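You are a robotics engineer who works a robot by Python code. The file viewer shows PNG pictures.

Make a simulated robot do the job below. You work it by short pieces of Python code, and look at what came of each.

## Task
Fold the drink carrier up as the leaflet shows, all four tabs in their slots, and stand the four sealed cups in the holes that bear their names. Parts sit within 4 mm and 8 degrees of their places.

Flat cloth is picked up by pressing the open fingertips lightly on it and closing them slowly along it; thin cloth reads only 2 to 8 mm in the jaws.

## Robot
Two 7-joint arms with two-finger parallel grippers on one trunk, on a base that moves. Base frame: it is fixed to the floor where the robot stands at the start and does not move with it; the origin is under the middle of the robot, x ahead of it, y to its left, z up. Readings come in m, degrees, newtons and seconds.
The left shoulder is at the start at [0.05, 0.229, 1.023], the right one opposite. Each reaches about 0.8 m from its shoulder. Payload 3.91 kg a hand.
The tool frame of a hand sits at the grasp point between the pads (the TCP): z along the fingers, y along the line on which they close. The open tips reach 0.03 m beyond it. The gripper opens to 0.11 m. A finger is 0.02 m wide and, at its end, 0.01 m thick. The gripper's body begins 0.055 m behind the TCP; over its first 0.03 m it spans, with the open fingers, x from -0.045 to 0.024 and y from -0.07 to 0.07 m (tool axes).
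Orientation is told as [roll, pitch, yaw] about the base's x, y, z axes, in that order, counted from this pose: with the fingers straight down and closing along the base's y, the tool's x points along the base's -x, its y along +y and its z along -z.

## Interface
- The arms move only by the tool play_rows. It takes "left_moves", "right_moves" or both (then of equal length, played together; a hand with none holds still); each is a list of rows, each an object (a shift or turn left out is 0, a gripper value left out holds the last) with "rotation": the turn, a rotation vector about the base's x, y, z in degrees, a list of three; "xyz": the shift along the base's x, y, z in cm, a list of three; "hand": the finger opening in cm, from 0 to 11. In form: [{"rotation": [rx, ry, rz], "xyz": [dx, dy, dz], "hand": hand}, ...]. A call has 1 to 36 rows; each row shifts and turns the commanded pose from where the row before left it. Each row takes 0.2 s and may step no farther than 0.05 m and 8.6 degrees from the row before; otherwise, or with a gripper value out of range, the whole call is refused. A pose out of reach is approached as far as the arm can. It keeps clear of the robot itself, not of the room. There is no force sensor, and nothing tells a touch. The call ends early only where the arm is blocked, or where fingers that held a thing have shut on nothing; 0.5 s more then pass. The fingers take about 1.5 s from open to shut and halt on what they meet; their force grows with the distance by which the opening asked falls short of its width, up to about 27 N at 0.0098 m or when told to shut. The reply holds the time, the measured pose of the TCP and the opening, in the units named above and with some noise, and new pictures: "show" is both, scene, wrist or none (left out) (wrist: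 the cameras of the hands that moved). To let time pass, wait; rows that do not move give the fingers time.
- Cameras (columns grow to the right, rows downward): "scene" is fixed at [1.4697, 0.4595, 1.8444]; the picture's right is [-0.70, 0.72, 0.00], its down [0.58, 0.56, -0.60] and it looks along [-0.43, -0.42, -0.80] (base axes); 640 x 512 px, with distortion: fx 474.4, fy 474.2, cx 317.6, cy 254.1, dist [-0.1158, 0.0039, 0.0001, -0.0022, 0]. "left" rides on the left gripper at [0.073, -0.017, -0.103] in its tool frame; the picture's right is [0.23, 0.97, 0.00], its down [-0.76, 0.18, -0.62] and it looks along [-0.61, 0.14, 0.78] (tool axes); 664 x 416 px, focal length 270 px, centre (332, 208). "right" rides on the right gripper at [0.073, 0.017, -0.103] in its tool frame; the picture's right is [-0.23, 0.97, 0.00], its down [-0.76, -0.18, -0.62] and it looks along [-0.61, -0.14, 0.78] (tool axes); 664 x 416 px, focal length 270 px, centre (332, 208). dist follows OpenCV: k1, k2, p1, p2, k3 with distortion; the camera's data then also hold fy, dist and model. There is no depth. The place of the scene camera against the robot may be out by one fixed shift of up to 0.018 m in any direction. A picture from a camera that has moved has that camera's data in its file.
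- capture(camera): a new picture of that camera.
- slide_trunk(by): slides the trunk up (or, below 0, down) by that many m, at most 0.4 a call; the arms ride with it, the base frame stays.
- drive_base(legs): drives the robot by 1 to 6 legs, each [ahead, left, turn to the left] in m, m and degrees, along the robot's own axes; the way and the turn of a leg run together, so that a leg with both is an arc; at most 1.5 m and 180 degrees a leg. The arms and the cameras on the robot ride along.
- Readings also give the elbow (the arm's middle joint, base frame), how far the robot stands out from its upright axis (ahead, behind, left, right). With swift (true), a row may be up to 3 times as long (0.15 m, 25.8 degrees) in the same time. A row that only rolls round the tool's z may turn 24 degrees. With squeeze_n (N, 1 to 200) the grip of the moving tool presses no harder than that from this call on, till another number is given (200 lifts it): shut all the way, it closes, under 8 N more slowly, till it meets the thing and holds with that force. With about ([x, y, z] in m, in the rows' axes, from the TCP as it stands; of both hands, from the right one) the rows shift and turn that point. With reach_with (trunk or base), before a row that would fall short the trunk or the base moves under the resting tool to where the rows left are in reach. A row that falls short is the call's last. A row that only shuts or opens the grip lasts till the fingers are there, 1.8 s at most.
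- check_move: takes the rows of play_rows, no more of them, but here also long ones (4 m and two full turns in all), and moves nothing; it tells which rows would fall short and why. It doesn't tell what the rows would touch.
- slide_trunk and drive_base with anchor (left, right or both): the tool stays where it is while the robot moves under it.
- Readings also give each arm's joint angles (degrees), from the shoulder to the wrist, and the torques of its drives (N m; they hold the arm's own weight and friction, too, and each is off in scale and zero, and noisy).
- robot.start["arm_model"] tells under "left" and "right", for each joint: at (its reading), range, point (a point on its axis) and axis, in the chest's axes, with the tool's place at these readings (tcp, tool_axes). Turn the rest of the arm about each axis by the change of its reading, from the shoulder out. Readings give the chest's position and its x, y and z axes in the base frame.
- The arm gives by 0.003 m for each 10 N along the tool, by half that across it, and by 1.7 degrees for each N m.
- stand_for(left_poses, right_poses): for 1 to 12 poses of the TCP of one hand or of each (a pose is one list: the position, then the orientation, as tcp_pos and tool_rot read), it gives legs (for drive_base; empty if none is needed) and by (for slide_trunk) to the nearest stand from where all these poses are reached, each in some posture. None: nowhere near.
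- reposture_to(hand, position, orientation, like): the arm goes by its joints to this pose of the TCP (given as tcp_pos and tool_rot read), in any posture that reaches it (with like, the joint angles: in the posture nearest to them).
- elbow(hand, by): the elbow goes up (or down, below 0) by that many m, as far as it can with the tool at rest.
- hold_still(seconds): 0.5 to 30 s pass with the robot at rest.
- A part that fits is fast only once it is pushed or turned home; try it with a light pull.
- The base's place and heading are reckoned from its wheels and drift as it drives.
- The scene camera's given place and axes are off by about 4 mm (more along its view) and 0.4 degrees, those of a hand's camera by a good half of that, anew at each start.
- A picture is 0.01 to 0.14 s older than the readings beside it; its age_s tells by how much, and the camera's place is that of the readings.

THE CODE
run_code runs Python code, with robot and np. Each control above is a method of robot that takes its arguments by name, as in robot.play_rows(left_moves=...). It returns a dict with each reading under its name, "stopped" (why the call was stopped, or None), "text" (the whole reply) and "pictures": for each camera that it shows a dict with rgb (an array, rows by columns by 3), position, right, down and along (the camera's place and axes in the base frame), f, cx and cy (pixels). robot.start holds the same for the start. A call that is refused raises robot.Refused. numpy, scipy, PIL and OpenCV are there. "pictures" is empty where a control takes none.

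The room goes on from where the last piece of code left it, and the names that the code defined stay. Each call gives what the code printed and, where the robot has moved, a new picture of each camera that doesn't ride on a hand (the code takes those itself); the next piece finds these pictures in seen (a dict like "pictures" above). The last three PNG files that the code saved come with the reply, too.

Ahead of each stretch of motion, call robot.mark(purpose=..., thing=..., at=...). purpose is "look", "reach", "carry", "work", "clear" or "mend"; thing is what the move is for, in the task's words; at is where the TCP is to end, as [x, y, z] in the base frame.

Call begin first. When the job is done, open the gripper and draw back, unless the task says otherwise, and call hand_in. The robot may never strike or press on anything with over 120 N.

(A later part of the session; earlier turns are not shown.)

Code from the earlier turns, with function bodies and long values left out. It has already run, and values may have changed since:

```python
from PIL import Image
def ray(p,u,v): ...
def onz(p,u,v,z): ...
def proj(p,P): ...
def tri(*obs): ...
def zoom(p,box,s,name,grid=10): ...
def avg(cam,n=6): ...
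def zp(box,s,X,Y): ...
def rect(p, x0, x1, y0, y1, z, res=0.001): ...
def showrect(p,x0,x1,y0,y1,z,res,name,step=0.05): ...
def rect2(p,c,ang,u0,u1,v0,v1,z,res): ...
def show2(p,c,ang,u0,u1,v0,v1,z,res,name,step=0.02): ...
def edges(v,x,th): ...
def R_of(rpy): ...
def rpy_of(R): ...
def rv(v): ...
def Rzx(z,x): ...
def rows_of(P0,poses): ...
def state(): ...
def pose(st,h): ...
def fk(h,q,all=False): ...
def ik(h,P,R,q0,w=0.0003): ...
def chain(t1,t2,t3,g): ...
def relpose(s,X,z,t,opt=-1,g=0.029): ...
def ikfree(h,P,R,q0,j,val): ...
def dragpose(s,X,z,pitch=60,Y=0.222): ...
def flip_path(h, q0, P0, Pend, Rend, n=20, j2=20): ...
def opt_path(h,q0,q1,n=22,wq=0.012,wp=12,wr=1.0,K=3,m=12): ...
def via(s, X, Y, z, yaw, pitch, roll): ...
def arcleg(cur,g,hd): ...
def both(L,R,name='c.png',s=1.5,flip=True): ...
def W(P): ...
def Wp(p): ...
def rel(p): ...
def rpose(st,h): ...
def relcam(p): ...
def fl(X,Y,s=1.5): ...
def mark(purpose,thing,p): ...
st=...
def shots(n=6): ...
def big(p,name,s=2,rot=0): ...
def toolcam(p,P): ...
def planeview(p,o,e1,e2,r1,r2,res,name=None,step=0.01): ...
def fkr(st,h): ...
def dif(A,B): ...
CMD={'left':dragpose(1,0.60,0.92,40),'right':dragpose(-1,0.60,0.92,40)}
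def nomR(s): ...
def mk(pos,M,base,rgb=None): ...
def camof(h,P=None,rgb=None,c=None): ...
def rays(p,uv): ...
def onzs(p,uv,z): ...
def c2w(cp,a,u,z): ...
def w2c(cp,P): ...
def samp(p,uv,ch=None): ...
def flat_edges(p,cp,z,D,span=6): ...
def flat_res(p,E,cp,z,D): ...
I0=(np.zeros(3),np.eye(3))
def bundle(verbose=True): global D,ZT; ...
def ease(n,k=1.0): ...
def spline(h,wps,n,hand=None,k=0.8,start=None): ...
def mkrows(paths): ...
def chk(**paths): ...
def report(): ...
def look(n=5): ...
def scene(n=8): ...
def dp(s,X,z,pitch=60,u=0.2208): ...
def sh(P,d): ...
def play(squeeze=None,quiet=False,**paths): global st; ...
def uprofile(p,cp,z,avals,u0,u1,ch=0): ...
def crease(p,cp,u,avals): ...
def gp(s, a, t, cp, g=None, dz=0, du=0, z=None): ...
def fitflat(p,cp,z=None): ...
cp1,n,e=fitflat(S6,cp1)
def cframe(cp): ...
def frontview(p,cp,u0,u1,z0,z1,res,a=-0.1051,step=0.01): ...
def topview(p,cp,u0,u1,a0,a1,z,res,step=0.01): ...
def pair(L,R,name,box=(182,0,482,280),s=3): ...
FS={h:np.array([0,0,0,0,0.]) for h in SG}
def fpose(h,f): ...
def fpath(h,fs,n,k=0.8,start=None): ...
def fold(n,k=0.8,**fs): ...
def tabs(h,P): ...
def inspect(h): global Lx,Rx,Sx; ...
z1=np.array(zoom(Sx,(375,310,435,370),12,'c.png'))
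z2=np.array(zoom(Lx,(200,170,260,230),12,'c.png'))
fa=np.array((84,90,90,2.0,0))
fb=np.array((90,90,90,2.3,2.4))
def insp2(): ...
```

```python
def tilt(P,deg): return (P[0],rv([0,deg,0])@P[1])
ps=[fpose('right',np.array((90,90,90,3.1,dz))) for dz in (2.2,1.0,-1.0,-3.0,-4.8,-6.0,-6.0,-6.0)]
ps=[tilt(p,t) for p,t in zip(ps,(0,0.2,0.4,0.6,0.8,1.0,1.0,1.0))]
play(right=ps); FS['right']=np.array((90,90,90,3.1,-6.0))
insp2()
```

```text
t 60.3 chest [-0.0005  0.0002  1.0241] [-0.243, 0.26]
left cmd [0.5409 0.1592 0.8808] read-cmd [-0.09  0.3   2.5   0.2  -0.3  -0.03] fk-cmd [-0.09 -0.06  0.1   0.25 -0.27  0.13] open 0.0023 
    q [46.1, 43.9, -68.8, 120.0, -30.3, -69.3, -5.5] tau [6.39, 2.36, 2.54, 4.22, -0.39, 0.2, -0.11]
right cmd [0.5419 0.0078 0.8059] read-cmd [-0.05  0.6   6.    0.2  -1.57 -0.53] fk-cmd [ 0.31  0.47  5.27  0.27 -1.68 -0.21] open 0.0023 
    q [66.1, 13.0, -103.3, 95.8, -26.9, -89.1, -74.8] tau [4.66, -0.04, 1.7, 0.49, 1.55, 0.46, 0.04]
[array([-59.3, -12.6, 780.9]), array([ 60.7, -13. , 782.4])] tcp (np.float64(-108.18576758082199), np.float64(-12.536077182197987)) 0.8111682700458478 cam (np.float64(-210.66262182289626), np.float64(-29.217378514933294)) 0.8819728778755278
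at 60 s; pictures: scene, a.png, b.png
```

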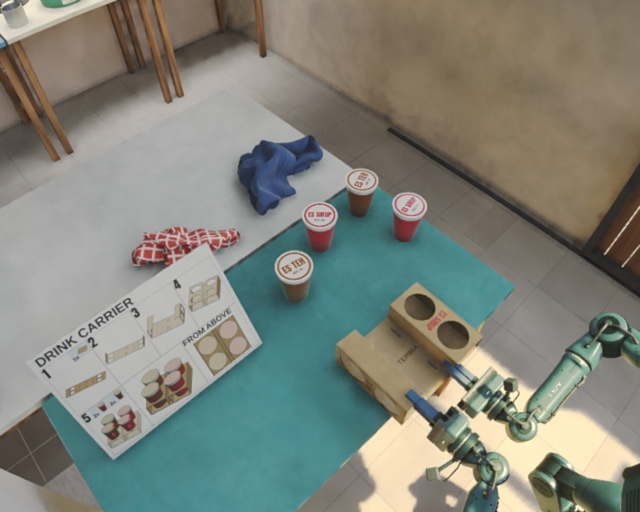

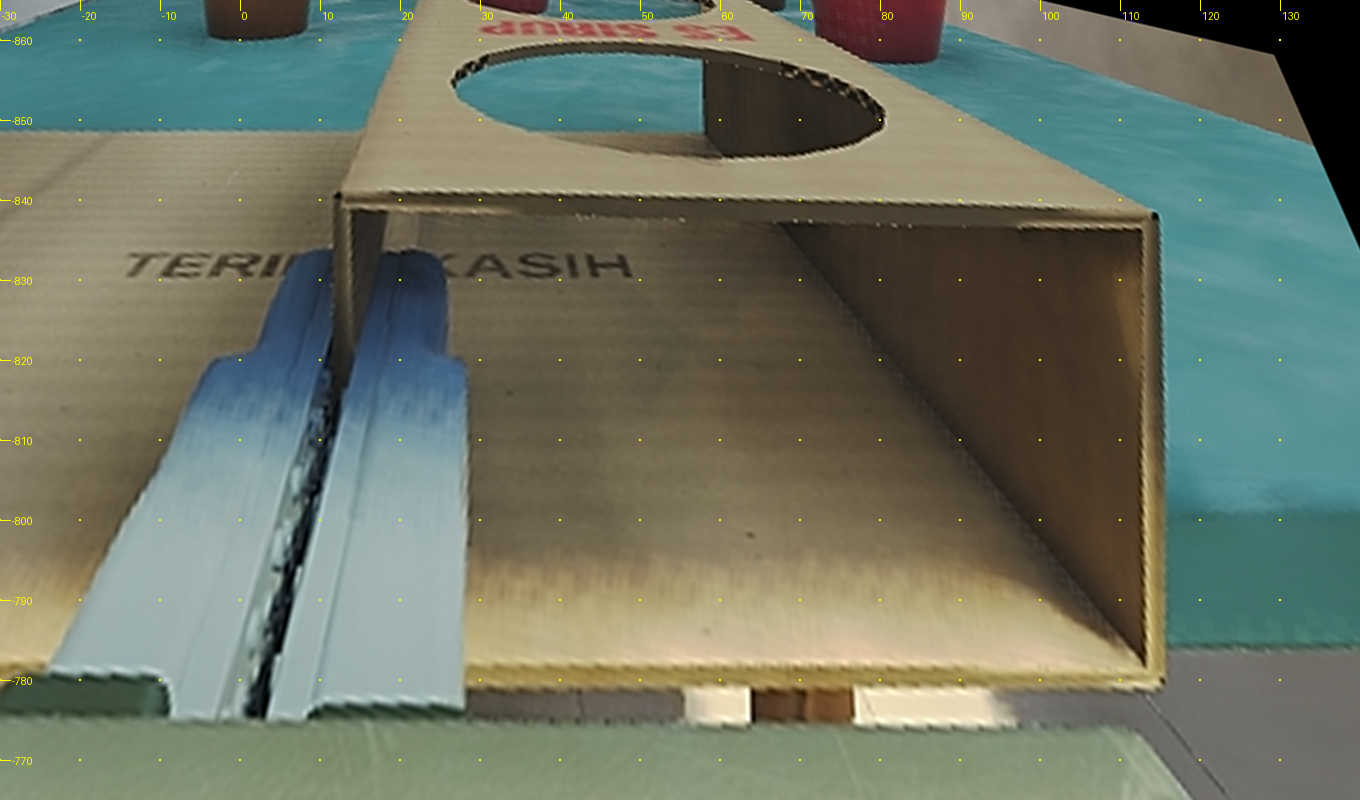

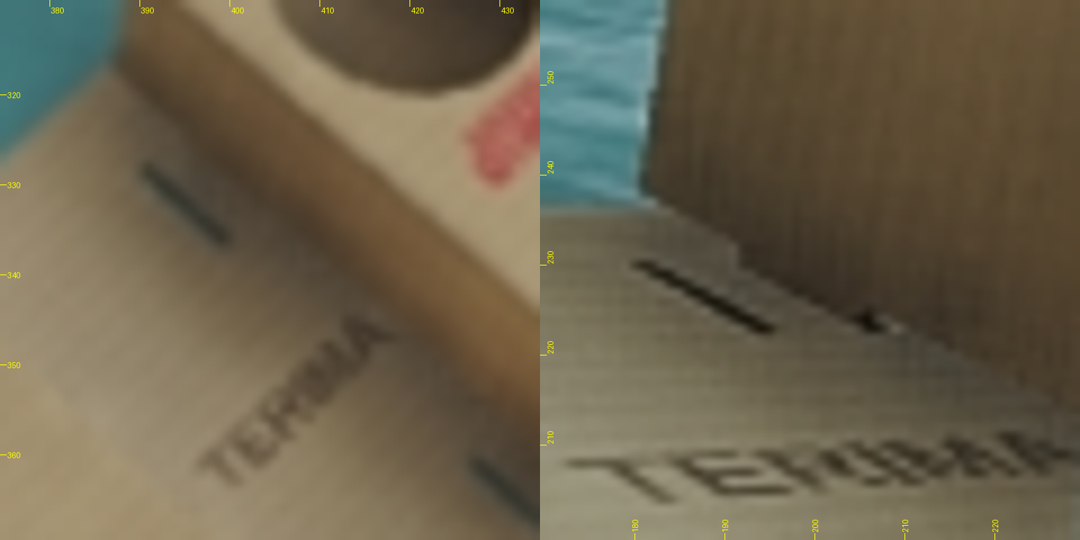

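```python
robot.mark(purpose='mend',thing='tabs of the ES SIRUP side',at=[float(x) for x in Wp(CMD['right'][0])])
Fr=[(3.1,-3,0.5),(3.1,0.0,0),(3.3,0.3,0),(3.8,0.0,0),(4.3,-0.4,0),(4.7,-0.9,0),(4.7,-1.8,0.1),(4.5,-3.0,0.2)]
fl_=np.array((0,90,90,0,-5.5)); pl=fpath('left',[fl_],2); pl+=[pl[-1]]*6
play(left=pl,right=[tilt(fpose('right',np.array((90,90,90,du,dz))),t) for du,dz,t in Fr]); FS['left']=fl_; FS['right']=np.array((90,90,90,4.5,-3.0))
insp2()
```

```text
t 62.2 chest [-0.      0.0002  1.0241] [-0.243, 0.26]
left cmd [0.5409 0.1592 0.8778] read-cmd [ 0.31  0.32  5.2   0.3  -0.5  -0.03] fk-cmd [-0.    0.1   3.38  0.46 -0.38  0.02] open 0.0024 
    q [46.1, 44.0, -68.8, 120.0, -30.4, -69.1, -5.6] tau [5.03, 2.82, 1.73, 2.51, 0.51, 0.08, 0.1]
right cmd [0.5419 0.0064 0.8089] read-cmd [ 0.33  0.52  1.6  -0.02 -0.7  -0.13] fk-cmd [-0.03  0.31  0.33  0.04 -0.64 -0.29] open 0.0023 
    q [66.0, 13.2, -103.4, 95.9, -26.8, -89.1, -74.9] tau [7.83, -0.51, 4.76, 0.91, -0.18, -0.32, 0.19]
[array([-59.8, -14.3, 778.8]), array([ 60.2, -14.9, 779.7])] tcp (np.float64(-108.52596249579035), np.float64(-14.091693776925101)) 0.8092341705988728 cam (np.float64(-210.72548330386275), np.float64(-30.34800359118038)) 0.8805367252322305
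at 62 s; pictures: scene, a.png, b.png
```

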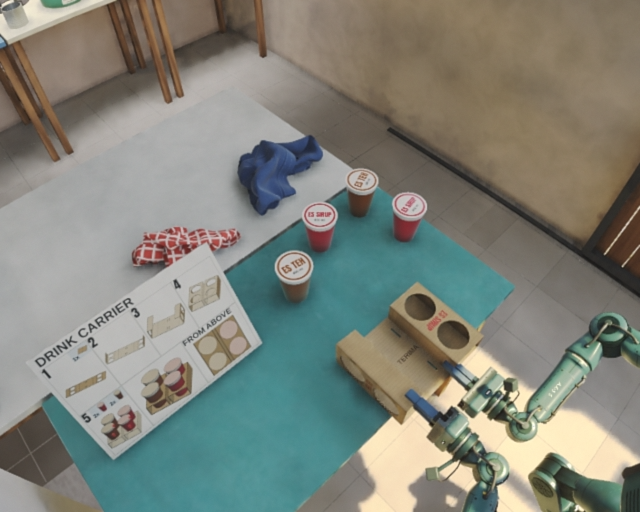

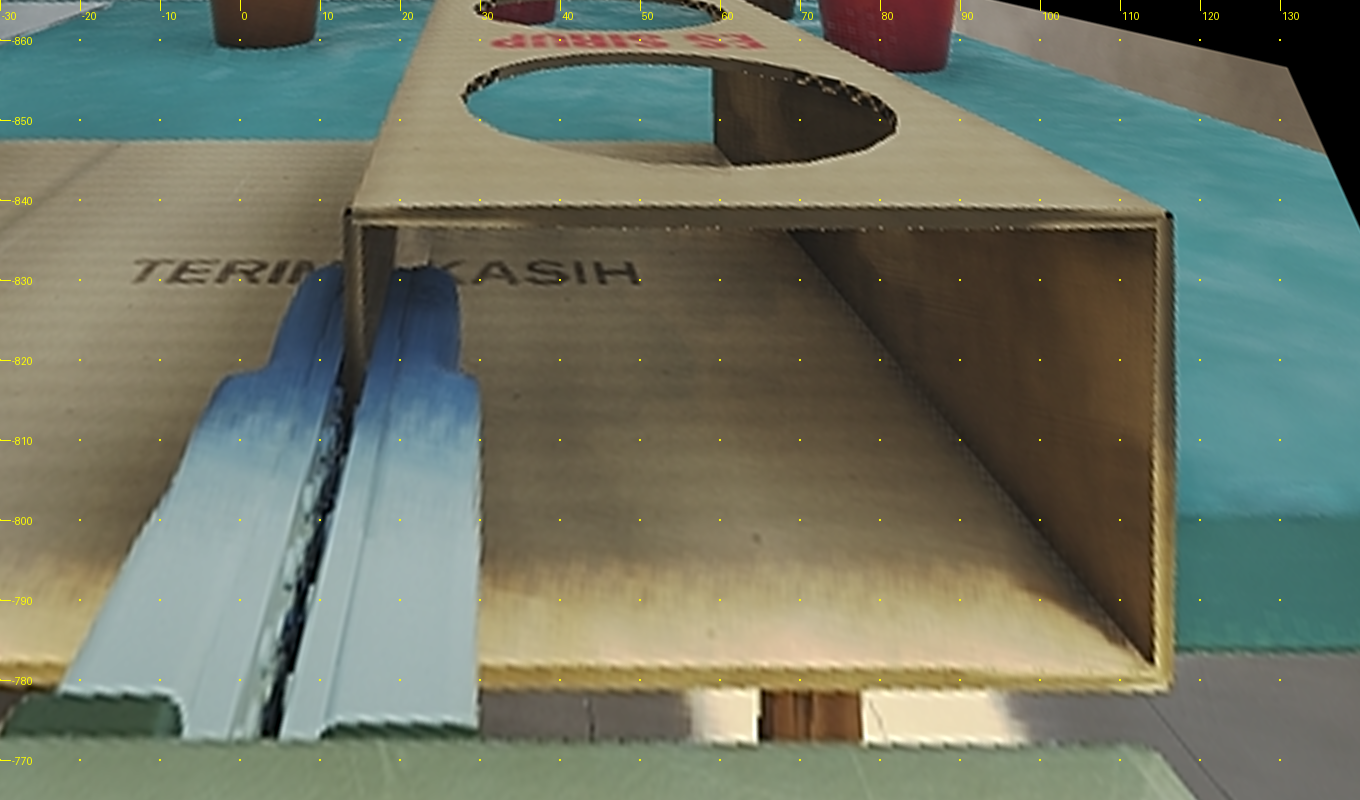

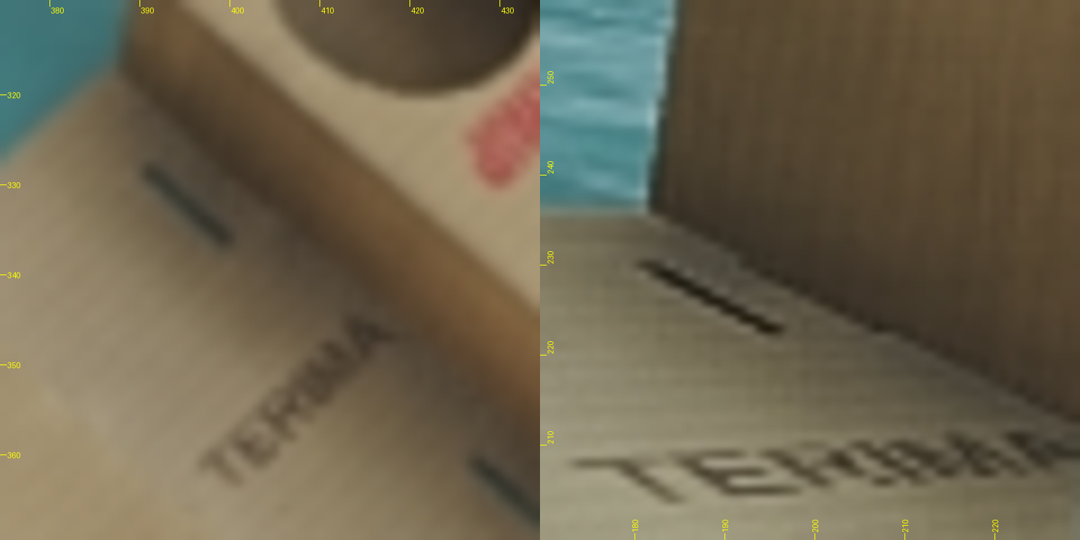

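```python
mark('work','tabs of the ES SIRUP side',CMD['right'][0])
Fr=[(4.3,-5.5,0.6),(4.3,-8,1.0),(4.3,-9,1.2),(4.3,-9,1.2),(4.3,-9,1.2)]
play(right=[tilt(fpose('right',np.array((90,90,90,du,dz))),t) for du,dz,t in Fr])
Lp,Rp=look()
Fr=[(4.3,-6.5,0.6),(4.3,-3.8,0.0)]
play(right=[tilt(fpose('right',np.array((90,90,90,du,dz))),t) for du,dz,t in Fr]+[fpose('right',np.array((90,90,90,4.3,-3.8)))+(1.3,)]); FS['right']=np.array((90,90,90,4.3,-3.8))
insp2()
Image.fromarray(frontview(Rp,cp1,-0.14,0.03,0.765,0.865,0.000125)).save('c.png')
```

```text
t 63.3 chest [-0.0007  0.0002  1.0241] [-0.243, 0.26]
left cmd [0.5409 0.1592 0.8778] read-cmd [ 0.21  0.42  5.2   0.3  -0.5  -0.03] fk-cmd [ 0.41  0.22  3.05  0.41 -0.37  0.  ] open 0.0023 
    q [46.1, 44.0, -68.8, 119.9, -30.4, -69.0, -5.5] tau [5.46, 2.43, 1.78, 2.97, 0.47, 0.02, 0.04]
right cmd [0.5419 0.0066 0.8029] read-cmd [-0.42 -0.53  6.   -0.04 -1.7  -0.33] fk-cmd [-0.22  1.08  4.98 -0.01 -1.63 -0.13] open 0.0023 
    q [65.8, 13.1, -103.4, 95.7, -27.0, -88.9, -74.9] tau [4.81, 0.92, 2.01, 0.38, 1.69, 0.31, 0.25]
t 64.4 chest [-0.0005  0.0016  1.0238] [-0.243, 0.26]
left cmd [0.5409 0.1592 0.8778] read-cmd [ 0.22  0.22  5.2   0.3  -0.5  -0.03] fk-cmd [-0.    0.1   3.38  0.46 -0.38  0.02] open 0.0023 
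    q [46.1, 44.0, -68.8, 120.0, -30.4, -69.1, -5.6] tau [5.09, 2.38, 1.7, 2.31, 0.53, 0.12, 0.11]
right cmd [0.5419 0.0066 0.8081] read-cmd [-0.13 -0.31 -1.8   0.12 -0.16 -0.43] fk-cmd [ 0.03 -0.04 -1.33  0.14 -0.16 -0.31] open 0.0132 
    q [65.7, 13.2, -103.3, 95.7, -26.8, -88.9, -74.8] tau [9.45, -1.54, 6.12, 1.38, -0.83, -0.16, 0.03]
[array([-59.9, -14.4, 776.1]), array([ 60.1, -15.1, 776.4])] tcp (np.float64(-108.46738426530852), np.float64(-14.237403941061682)) 0.806772493270144 cam (np.float64(-210.31824707166328), np.float64(-30.584365938794427)) 0.8785516165474969
at 64 s; pictures: scene, a.png, b.png, c.png
```

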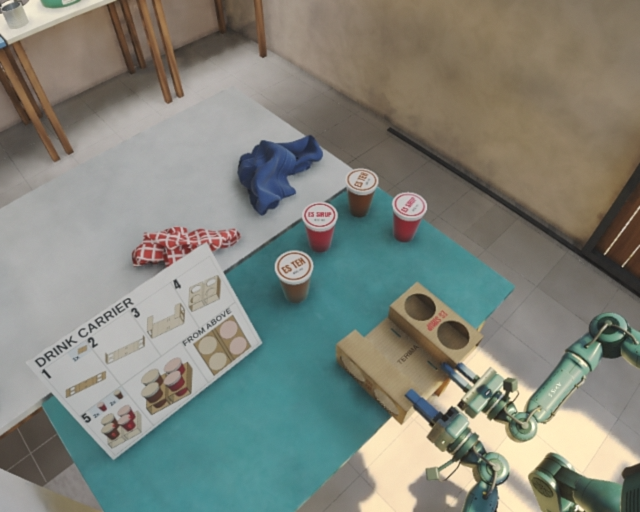

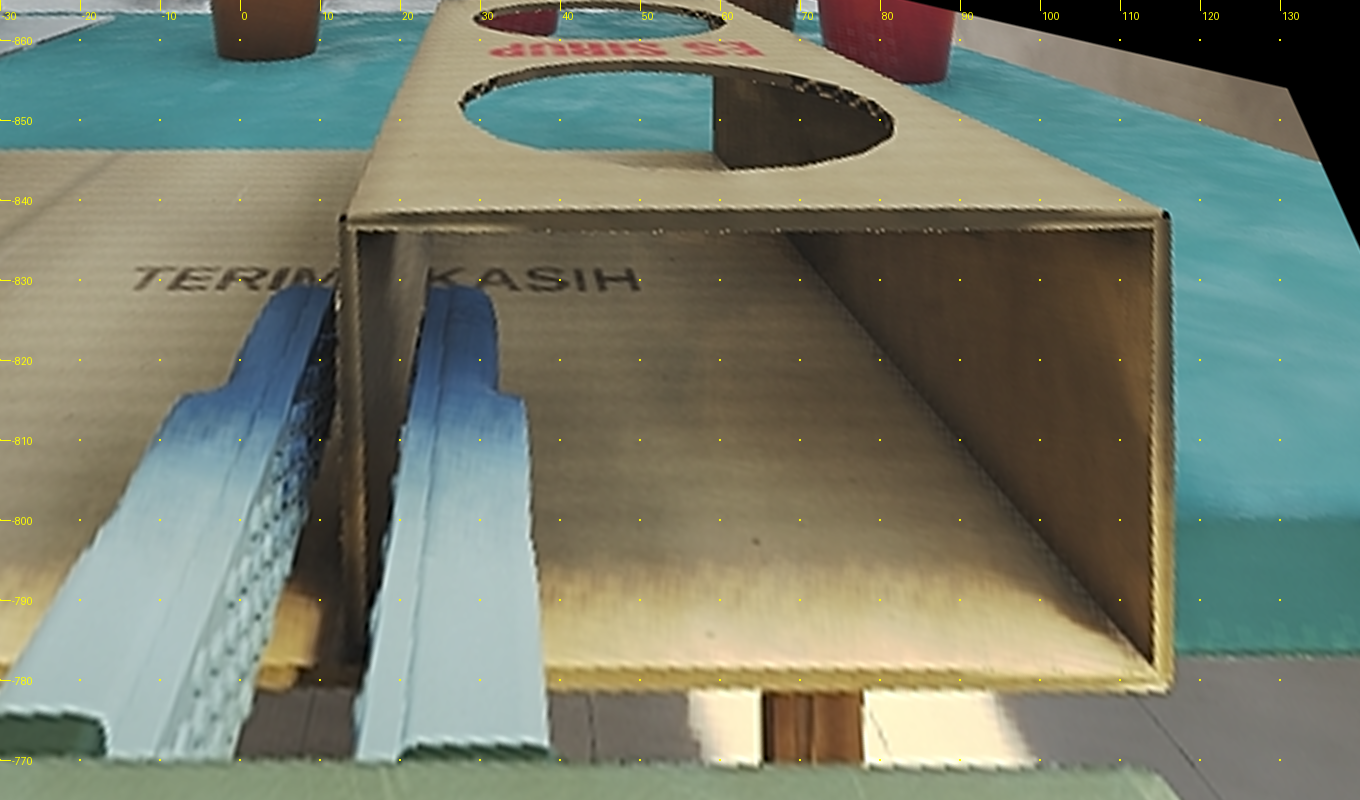

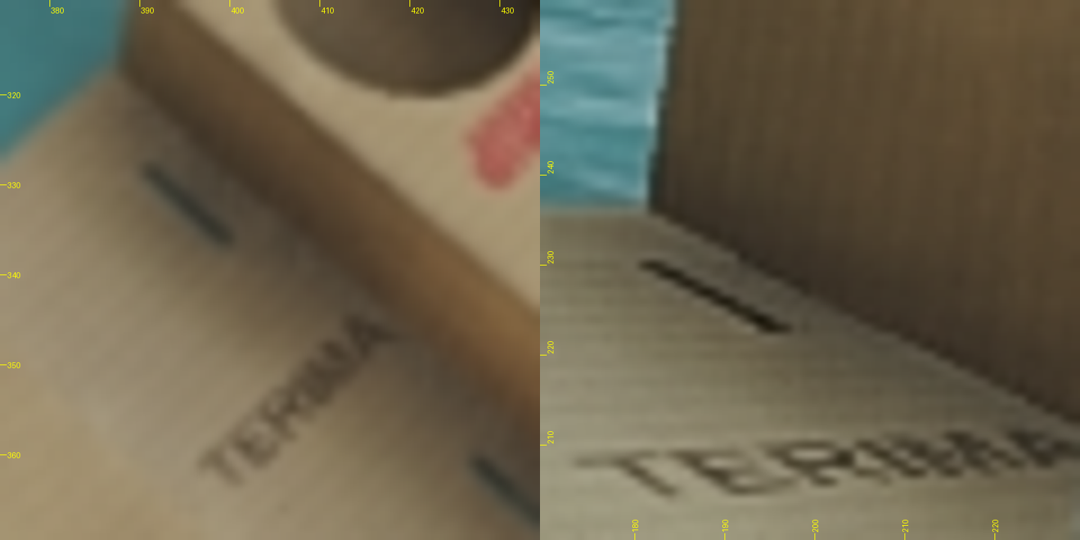

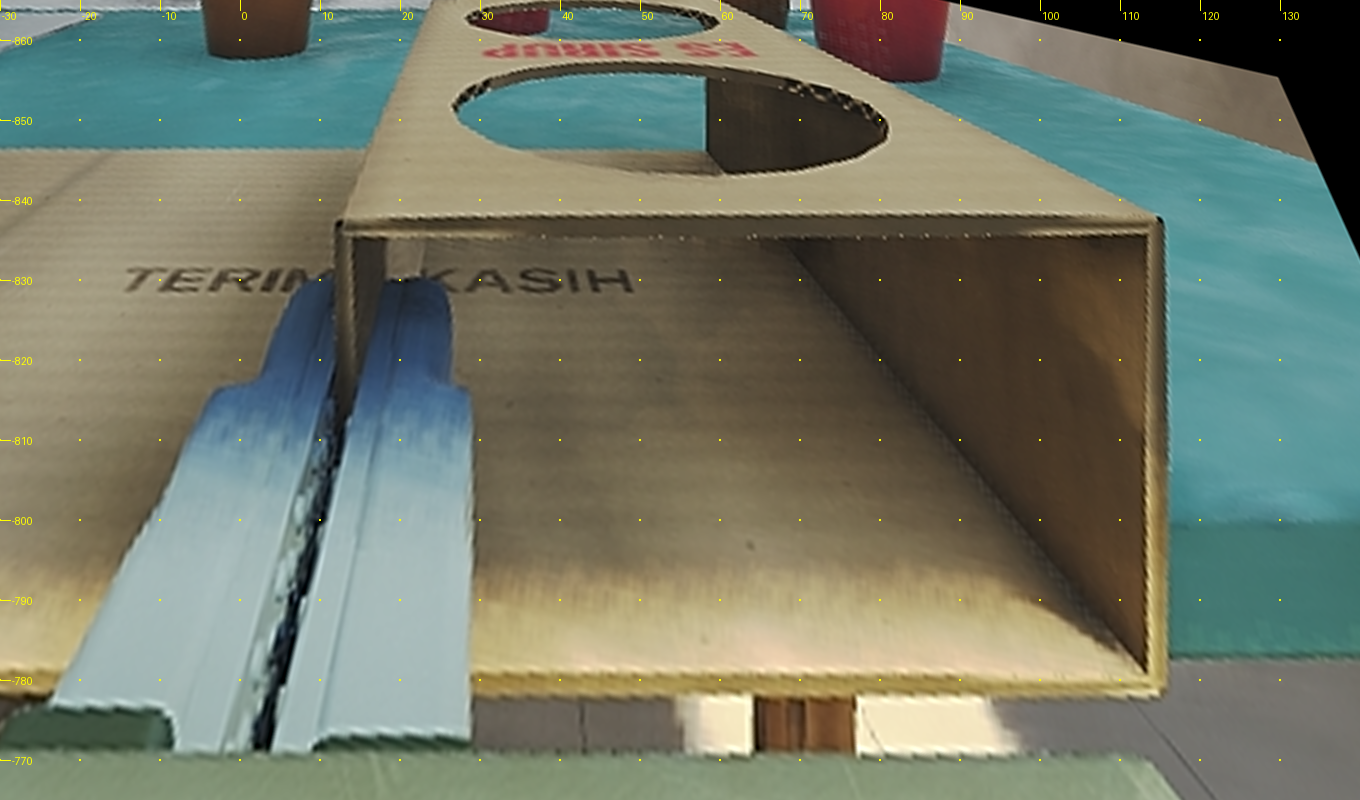

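```python
def cpose(a,u,z,zdir=(1,0,0),xdir=(0,0,1),cp=None):
    cp=cp1 if cp is None else cp; Rz=rv([0,0,cp[2]])
    return (np.array([cp[0],cp[1],z])+Rz@np.array([a,u,0]),Rz@Rzx(zdir,xdir))
lefts=[fpose('left',np.array(x)) for x in [(30,90,90,-4,0),(60,90,90,-4,0),(80,90,90,-4,0),(90,90,90,-5,-5)]]
for pitch in (0,20,35):
    Pw=tilt(cpose(-0.109,-0.1153,0.810+0.02*np.sin(np.radians(pitch))),pitch)
    rs=[cpose(-0.148,-0.014,0.81),cpose(-0.148,-0.115,0.81),Pw]
    print(pitch,chk(left=[CMD['left']]*3+lefts,right=rs+[Pw]*4))
c30,s30=np.cos(np.radians(30)),np.sin(np.radians(30))
Pf=cpose(-0.11,-0.10,0.78,(c30,s30,0),(0,-1,0))
print('floor',chk(left=[CMD['left']]*2+lefts,right=[rs[0]]+[Pf]*5))
planeview(camof('right',I0,Rx['rgb']),[0.024,0,0],[0,1,0],[0,0,1],(-0.085,0.085),(-0.11,-0.03),0.0002,'a.png')
zoom(Sx,(400,330,580,500),6,'b.png',20)
```

```text
0 every row is in reach
20 every row is in reach
35 every row is in reach
floor every row is in reach
at 64 s; pictures: scene, a.png, b.png
```

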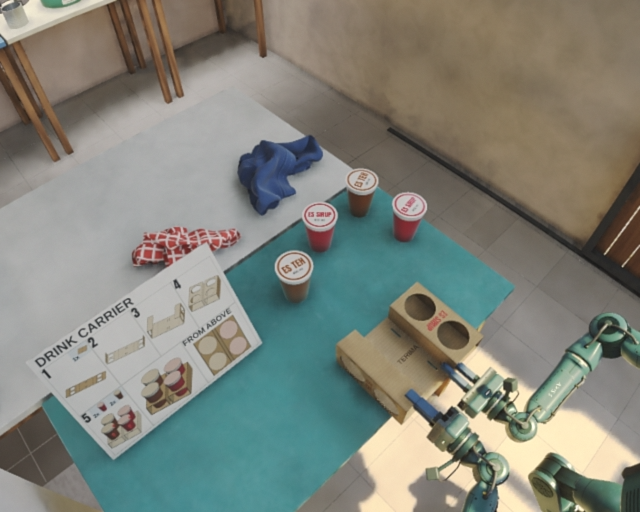

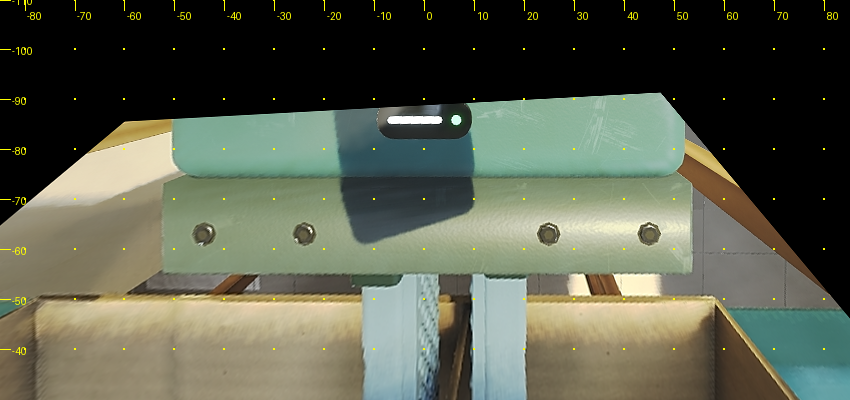

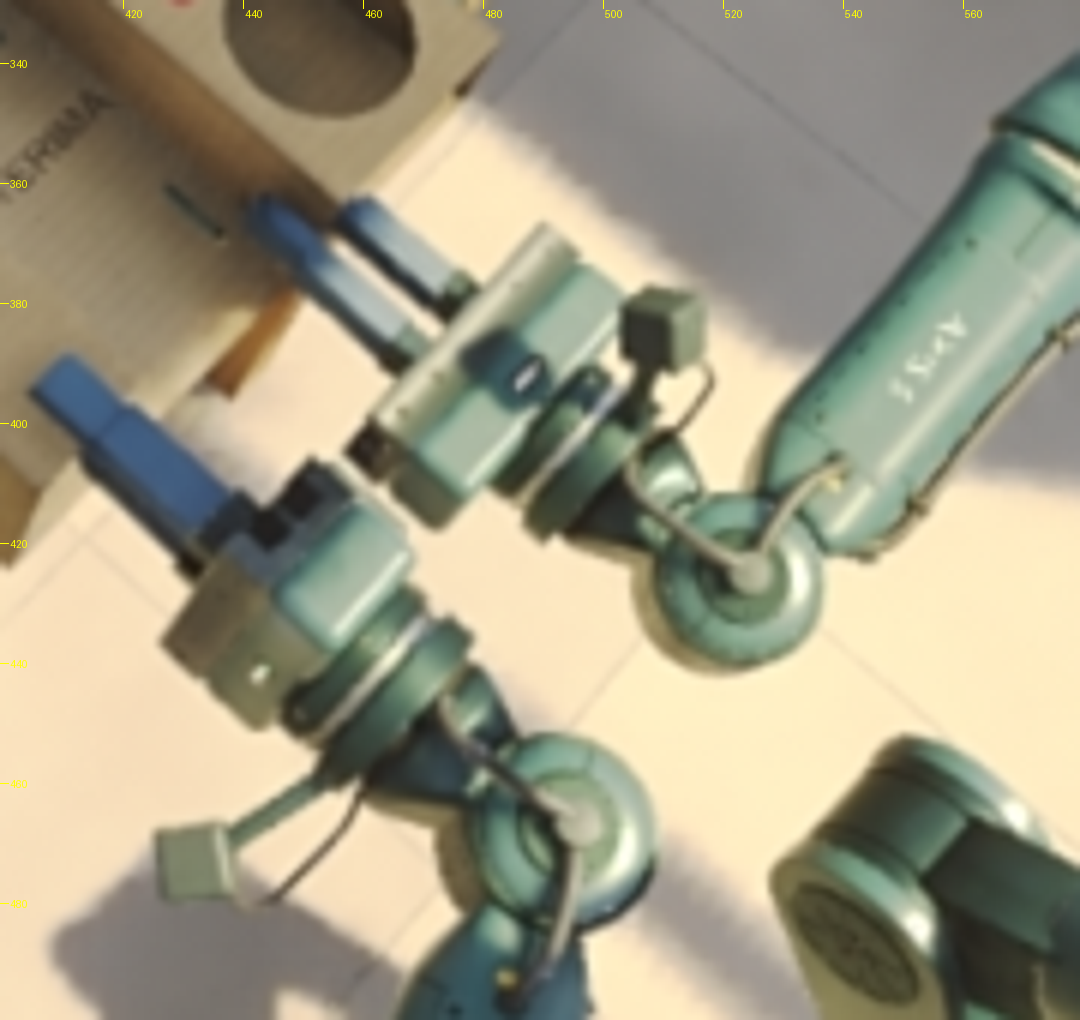

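```python
Pw=cpose(-0.107,-0.1155,0.810)
mark('reach','outer wall of the drink carrier',Pw[0])
pr=spline('right',[cpose(-0.130,-0.0142,0.809),cpose(-0.146,-0.017,0.81),cpose(-0.153,-0.045,0.81),cpose(-0.153,-0.095,0.81),cpose(-0.145,-0.1145,0.81),cpose(-0.130,-0.1155,0.81),Pw],15,k=0.6)
pr[5]=pr[5][:2]+(2.0,)
print(chk(right=pr)); play(right=pr)
L13,R13=look()
Image.fromarray(frontview(R13,cp1,-0.16,0.01,0.765,0.865,0.000125)).save('a.png'); print(w2c(cp1,fkr(st,'right')[0]))
```

```text
every row is in reach
t 67.9 chest [0.0002 0.0008 1.023 ] [-0.243, 0.26]
left cmd [0.5409 0.1592 0.8778] read-cmd [ 0.22  0.22  5.1   0.3  -0.5  -0.03] fk-cmd [-0.16 -0.35  4.6   0.41 -0.51 -0.07] open 0.0023 
    q [46.2, 44.0, -68.8, 120.1, -30.4, -69.1, -5.6] tau [5.15, 2.46, 1.75, 2.18, 0.59, 0.08, 0.1]
right cmd [ 0.544  -0.0947  0.81  ] read-cmd [-1.67 -0.56 -0.3   0.23 -0.19 -0.03] fk-cmd [-0.13 -0.9  -1.48  0.15 -0.13 -0.16] open 0.0201 
    q [68.8, 31.0, -106.9, 107.2, -29.4, -84.0, -70.0] tau [9.23, 0.63, 5.77, 1.38, -0.88, -0.25, 0.04]
(np.float64(-107.13602456049102), np.float64(-116.40248211342016))
at 68 s; pictures: scene, a.png
```

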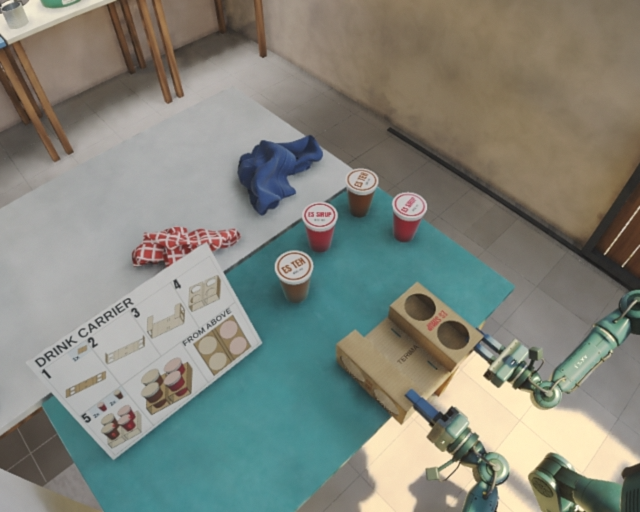

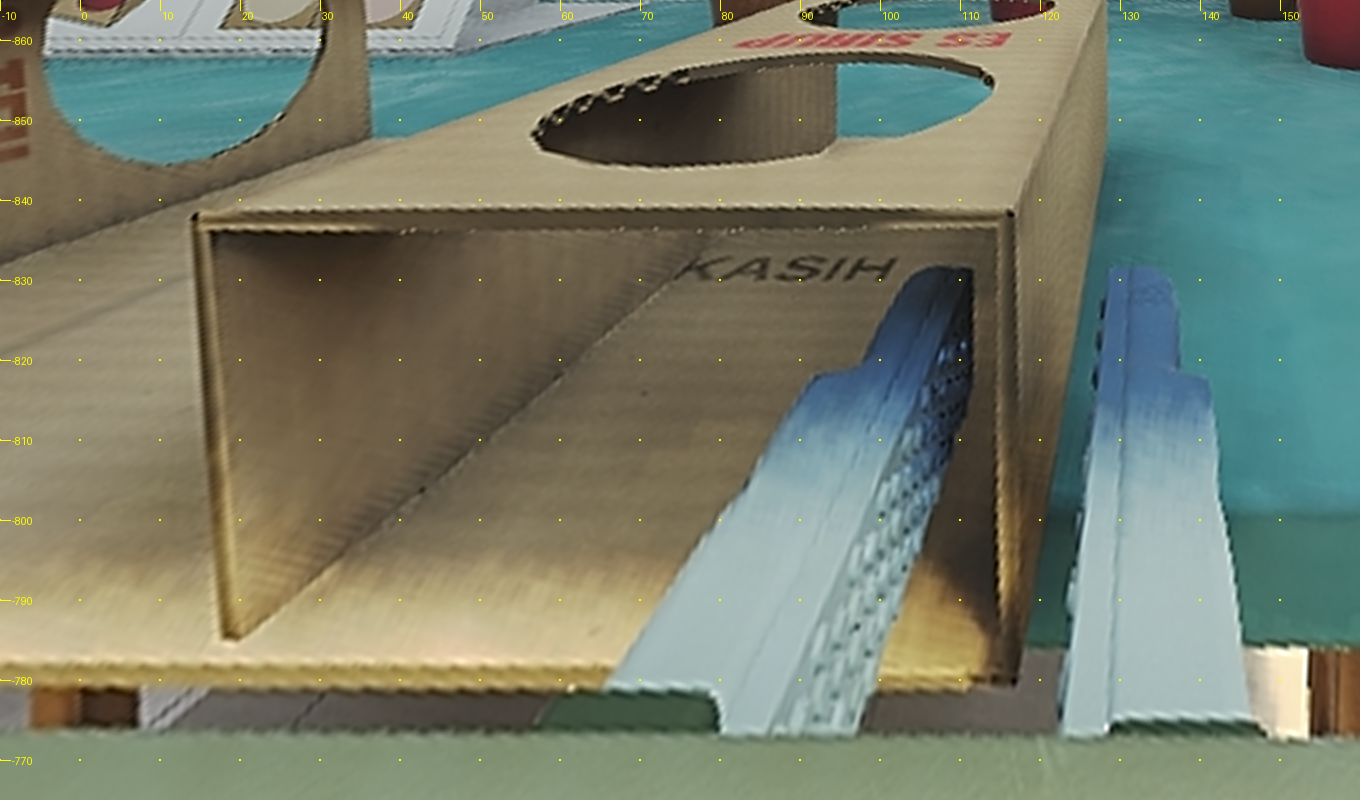

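```python
ok=play(right=[CMD['right']+(0.0,)])
mark('work','ES TEH side of the drink carrier',fpose('left',np.array((90,90,90,-5,-3)))[0])
if ok: fold(18,left=[(20,90,90,-4.5,-1),(84,90,90,-5,-0.5)])
inspect('left')
Image.fromarray(frontview(Rx,cp1,-0.14,0.03,0.765,0.865,0.000125)).save('c.png')
```

```text
t 68.4 chest [0.0002 0.0008 1.023 ] [-0.243, 0.26]
left cmd [0.5409 0.1592 0.8778] read-cmd [ 0.22  0.22  5.1   0.3  -0.5  -0.03] fk-cmd [-0.16 -0.35  4.6   0.41 -0.51 -0.07] open 0.0023 
    q [46.2, 44.0, -68.8, 120.1, -30.4, -69.1, -5.6] tau [5.29, 2.35, 1.71, 2.22, 0.62, 0.03, 0.09]
right cmd [ 0.544  -0.0947  0.81  ] read-cmd [-1.37 -0.54  0.7   0.21 -0.22 -0.23] fk-cmd [-0.77 -0.3  -0.47  0.33 -0.16 -0.12] open 0.0025 
    q [68.8, 31.0, -106.8, 107.4, -29.4, -84.1, -70.0] tau [8.8, 0.01, 5.92, 1.18, -0.8, -0.4, 0.02]
t 72.3 chest [0.0006 0.0009 1.0228] [-0.243, 0.26]
left cmd [0.5418 0.0279 0.819 ] read-cmd [ 0.78  1.02 -0.81 -0.19 -0.38 -0.31] fk-cmd [ 0.29  1.    0.67 -0.17 -0.45 -0.14] open 0.0023 
    q [62.4, 20.5, -97.6, 101.8, -30.5, -86.2, -73.2] tau [9.37, -0.94, 3.5, 4.0, -1.01, -0.07, -0.3]
right cmd [ 0.544  -0.0947  0.81  ] read-cmd [-0.93 -1.12  0.3   0.3   0.02 -0.33] fk-cmd [-0.58 -0.27 -0.1   0.3   0.08 -0.2 ] open 0.0022 
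    q [68.9, 31.0, -106.7, 107.5, -29.0, -84.1, -70.2] tau [7.81, -0.1, 4.78, 1.41, -0.58, -0.03, 0.02]
[array([-59.5,   4.9, 791.3]), array([ 60.5,   4.6, 792.3])] tcp (np.float64(-108.20006505164714), np.float64(8.154574285434762)) 0.8196818845547631 cam (np.float64(-210.59598124080884), np.float64(33.45678901036834)) 0.8899372507027059
at 72 s; pictures: scene, a.png, b.png, c.png
```

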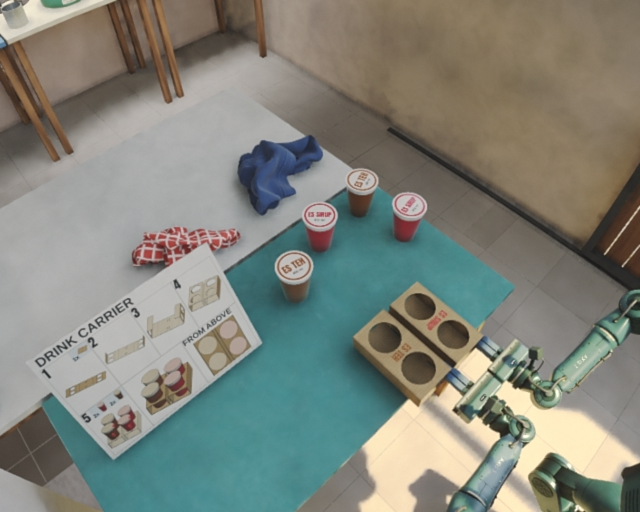

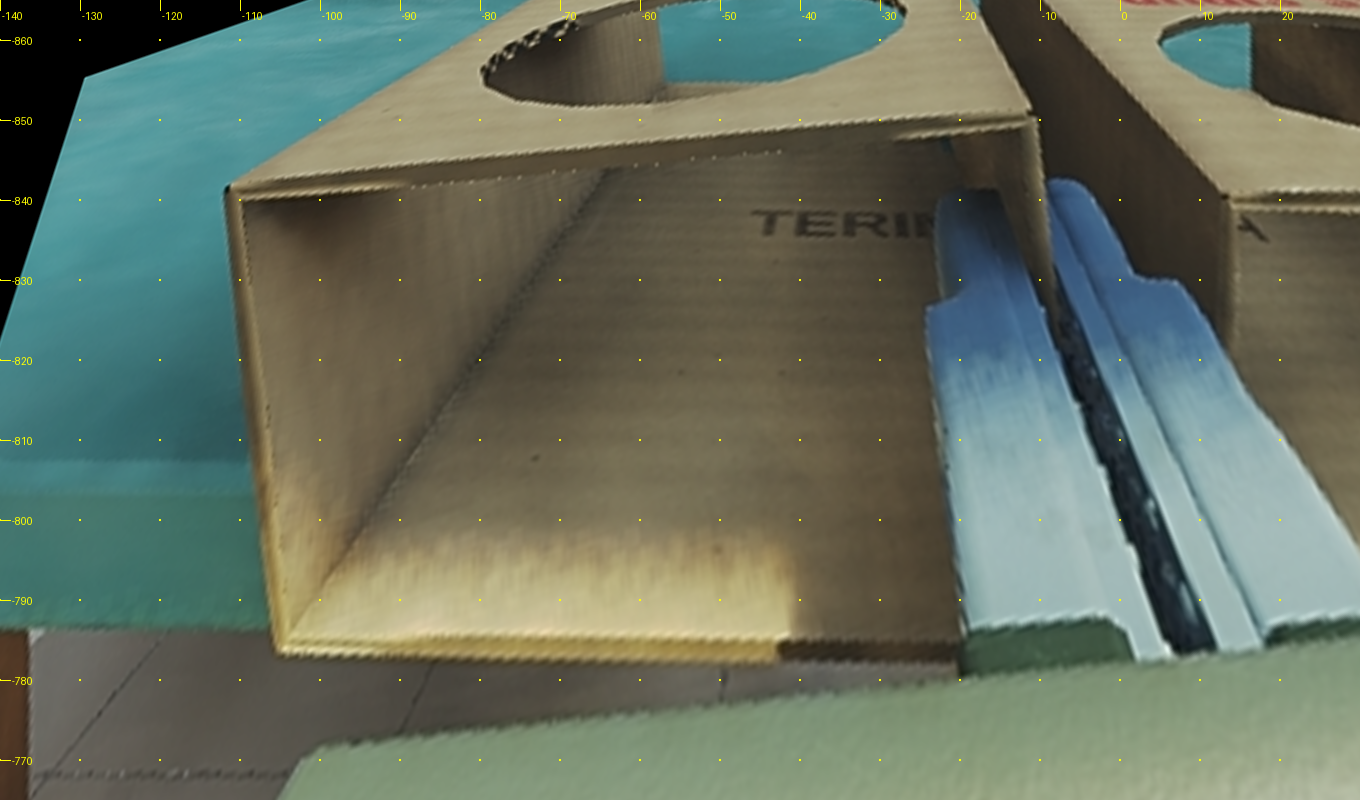

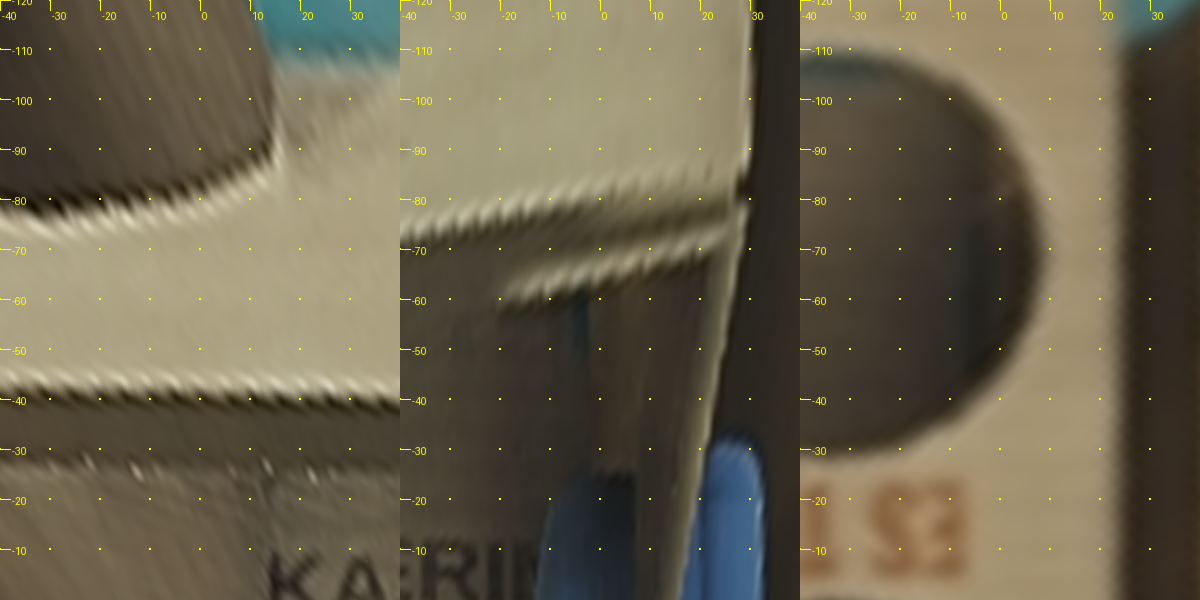

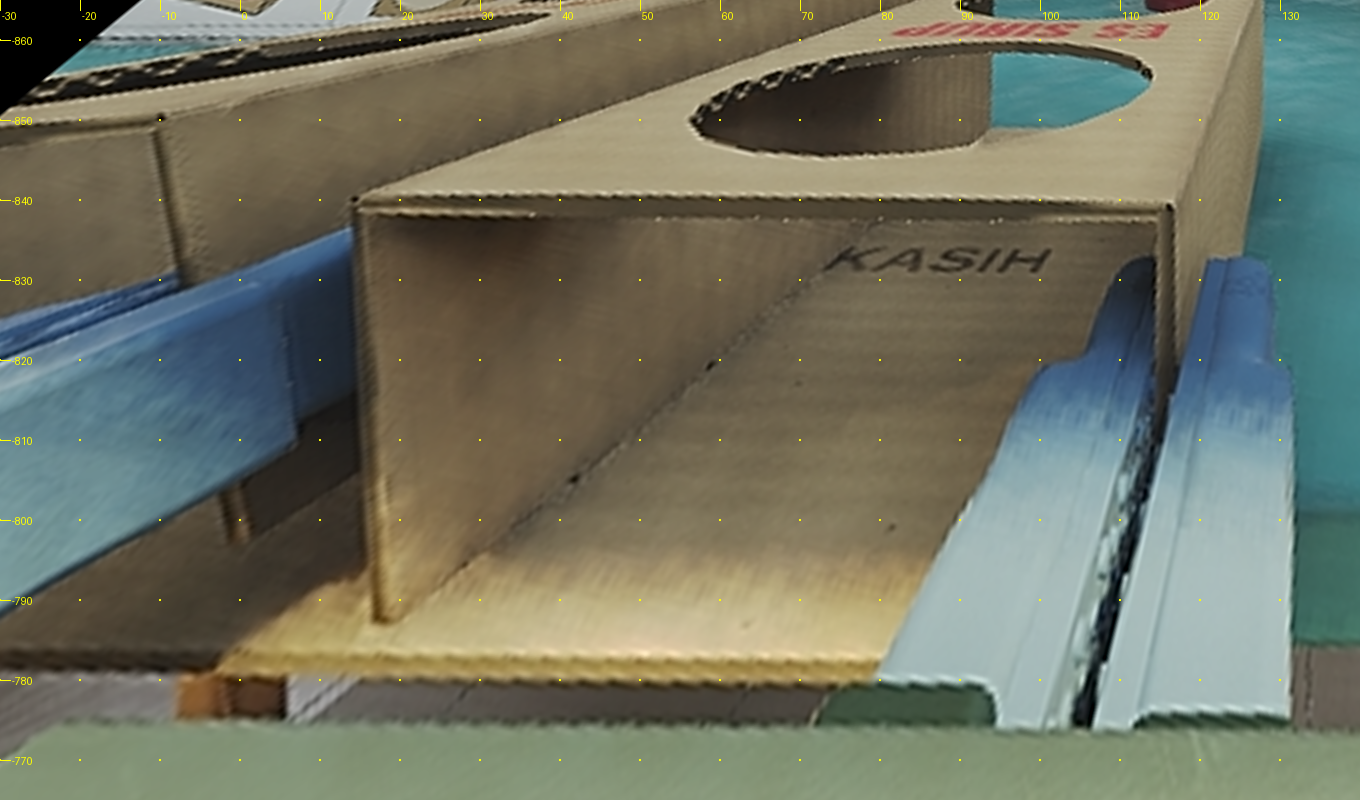

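```python
fold(4,left=[(90,90,90,-4.7,4.2)])
def insp3():
    inspect('left')
    Image.fromarray(frontview(Rx,cp1,-0.14,0.03,0.765,0.865,0.000125)).save('b.png')
insp3()
```

```text
t 73.3 chest [0.0005 0.0009 1.0228] [-0.243, 0.26]
left cmd [0.5418 0.0248 0.8132] read-cmd [ 0.62 -0.24  0.6  -0.48 -0.36 -0.33] fk-cmd [-0.07  1.12  1.6  -0.49 -0.44 -0.21] open 0.0023 
    q [63.1, 19.7, -99.2, 100.9, -30.1, -86.7, -77.5] tau [9.36, -1.82, 3.47, 3.93, -1.05, -0.12, -0.26]
right cmd [ 0.544  -0.0947  0.81  ] read-cmd [-1.04 -1.02  0.3   0.4  -0.   -0.23] fk-cmd [-0.32 -0.13  0.84  0.47 -0.06 -0.2 ] open 0.0022 
    q [68.9, 31.0, -106.6, 107.5, -29.1, -84.1, -70.1] tau [8.25, 0.07, 4.72, 1.68, -0.5, 0.1, -0.1]
[array([-59.8,   4.7, 786.3]), array([ 60.1,   4.3, 787.2])] tcp (np.float64(-108.5647047536237), np.float64(5.122903262485448)) 0.81480246118208 cam (np.float64(-210.95272432041688), np.float64(23.385872707503204)) 0.887218616776162
at 73 s; pictures: scene, a.png, b.png
```

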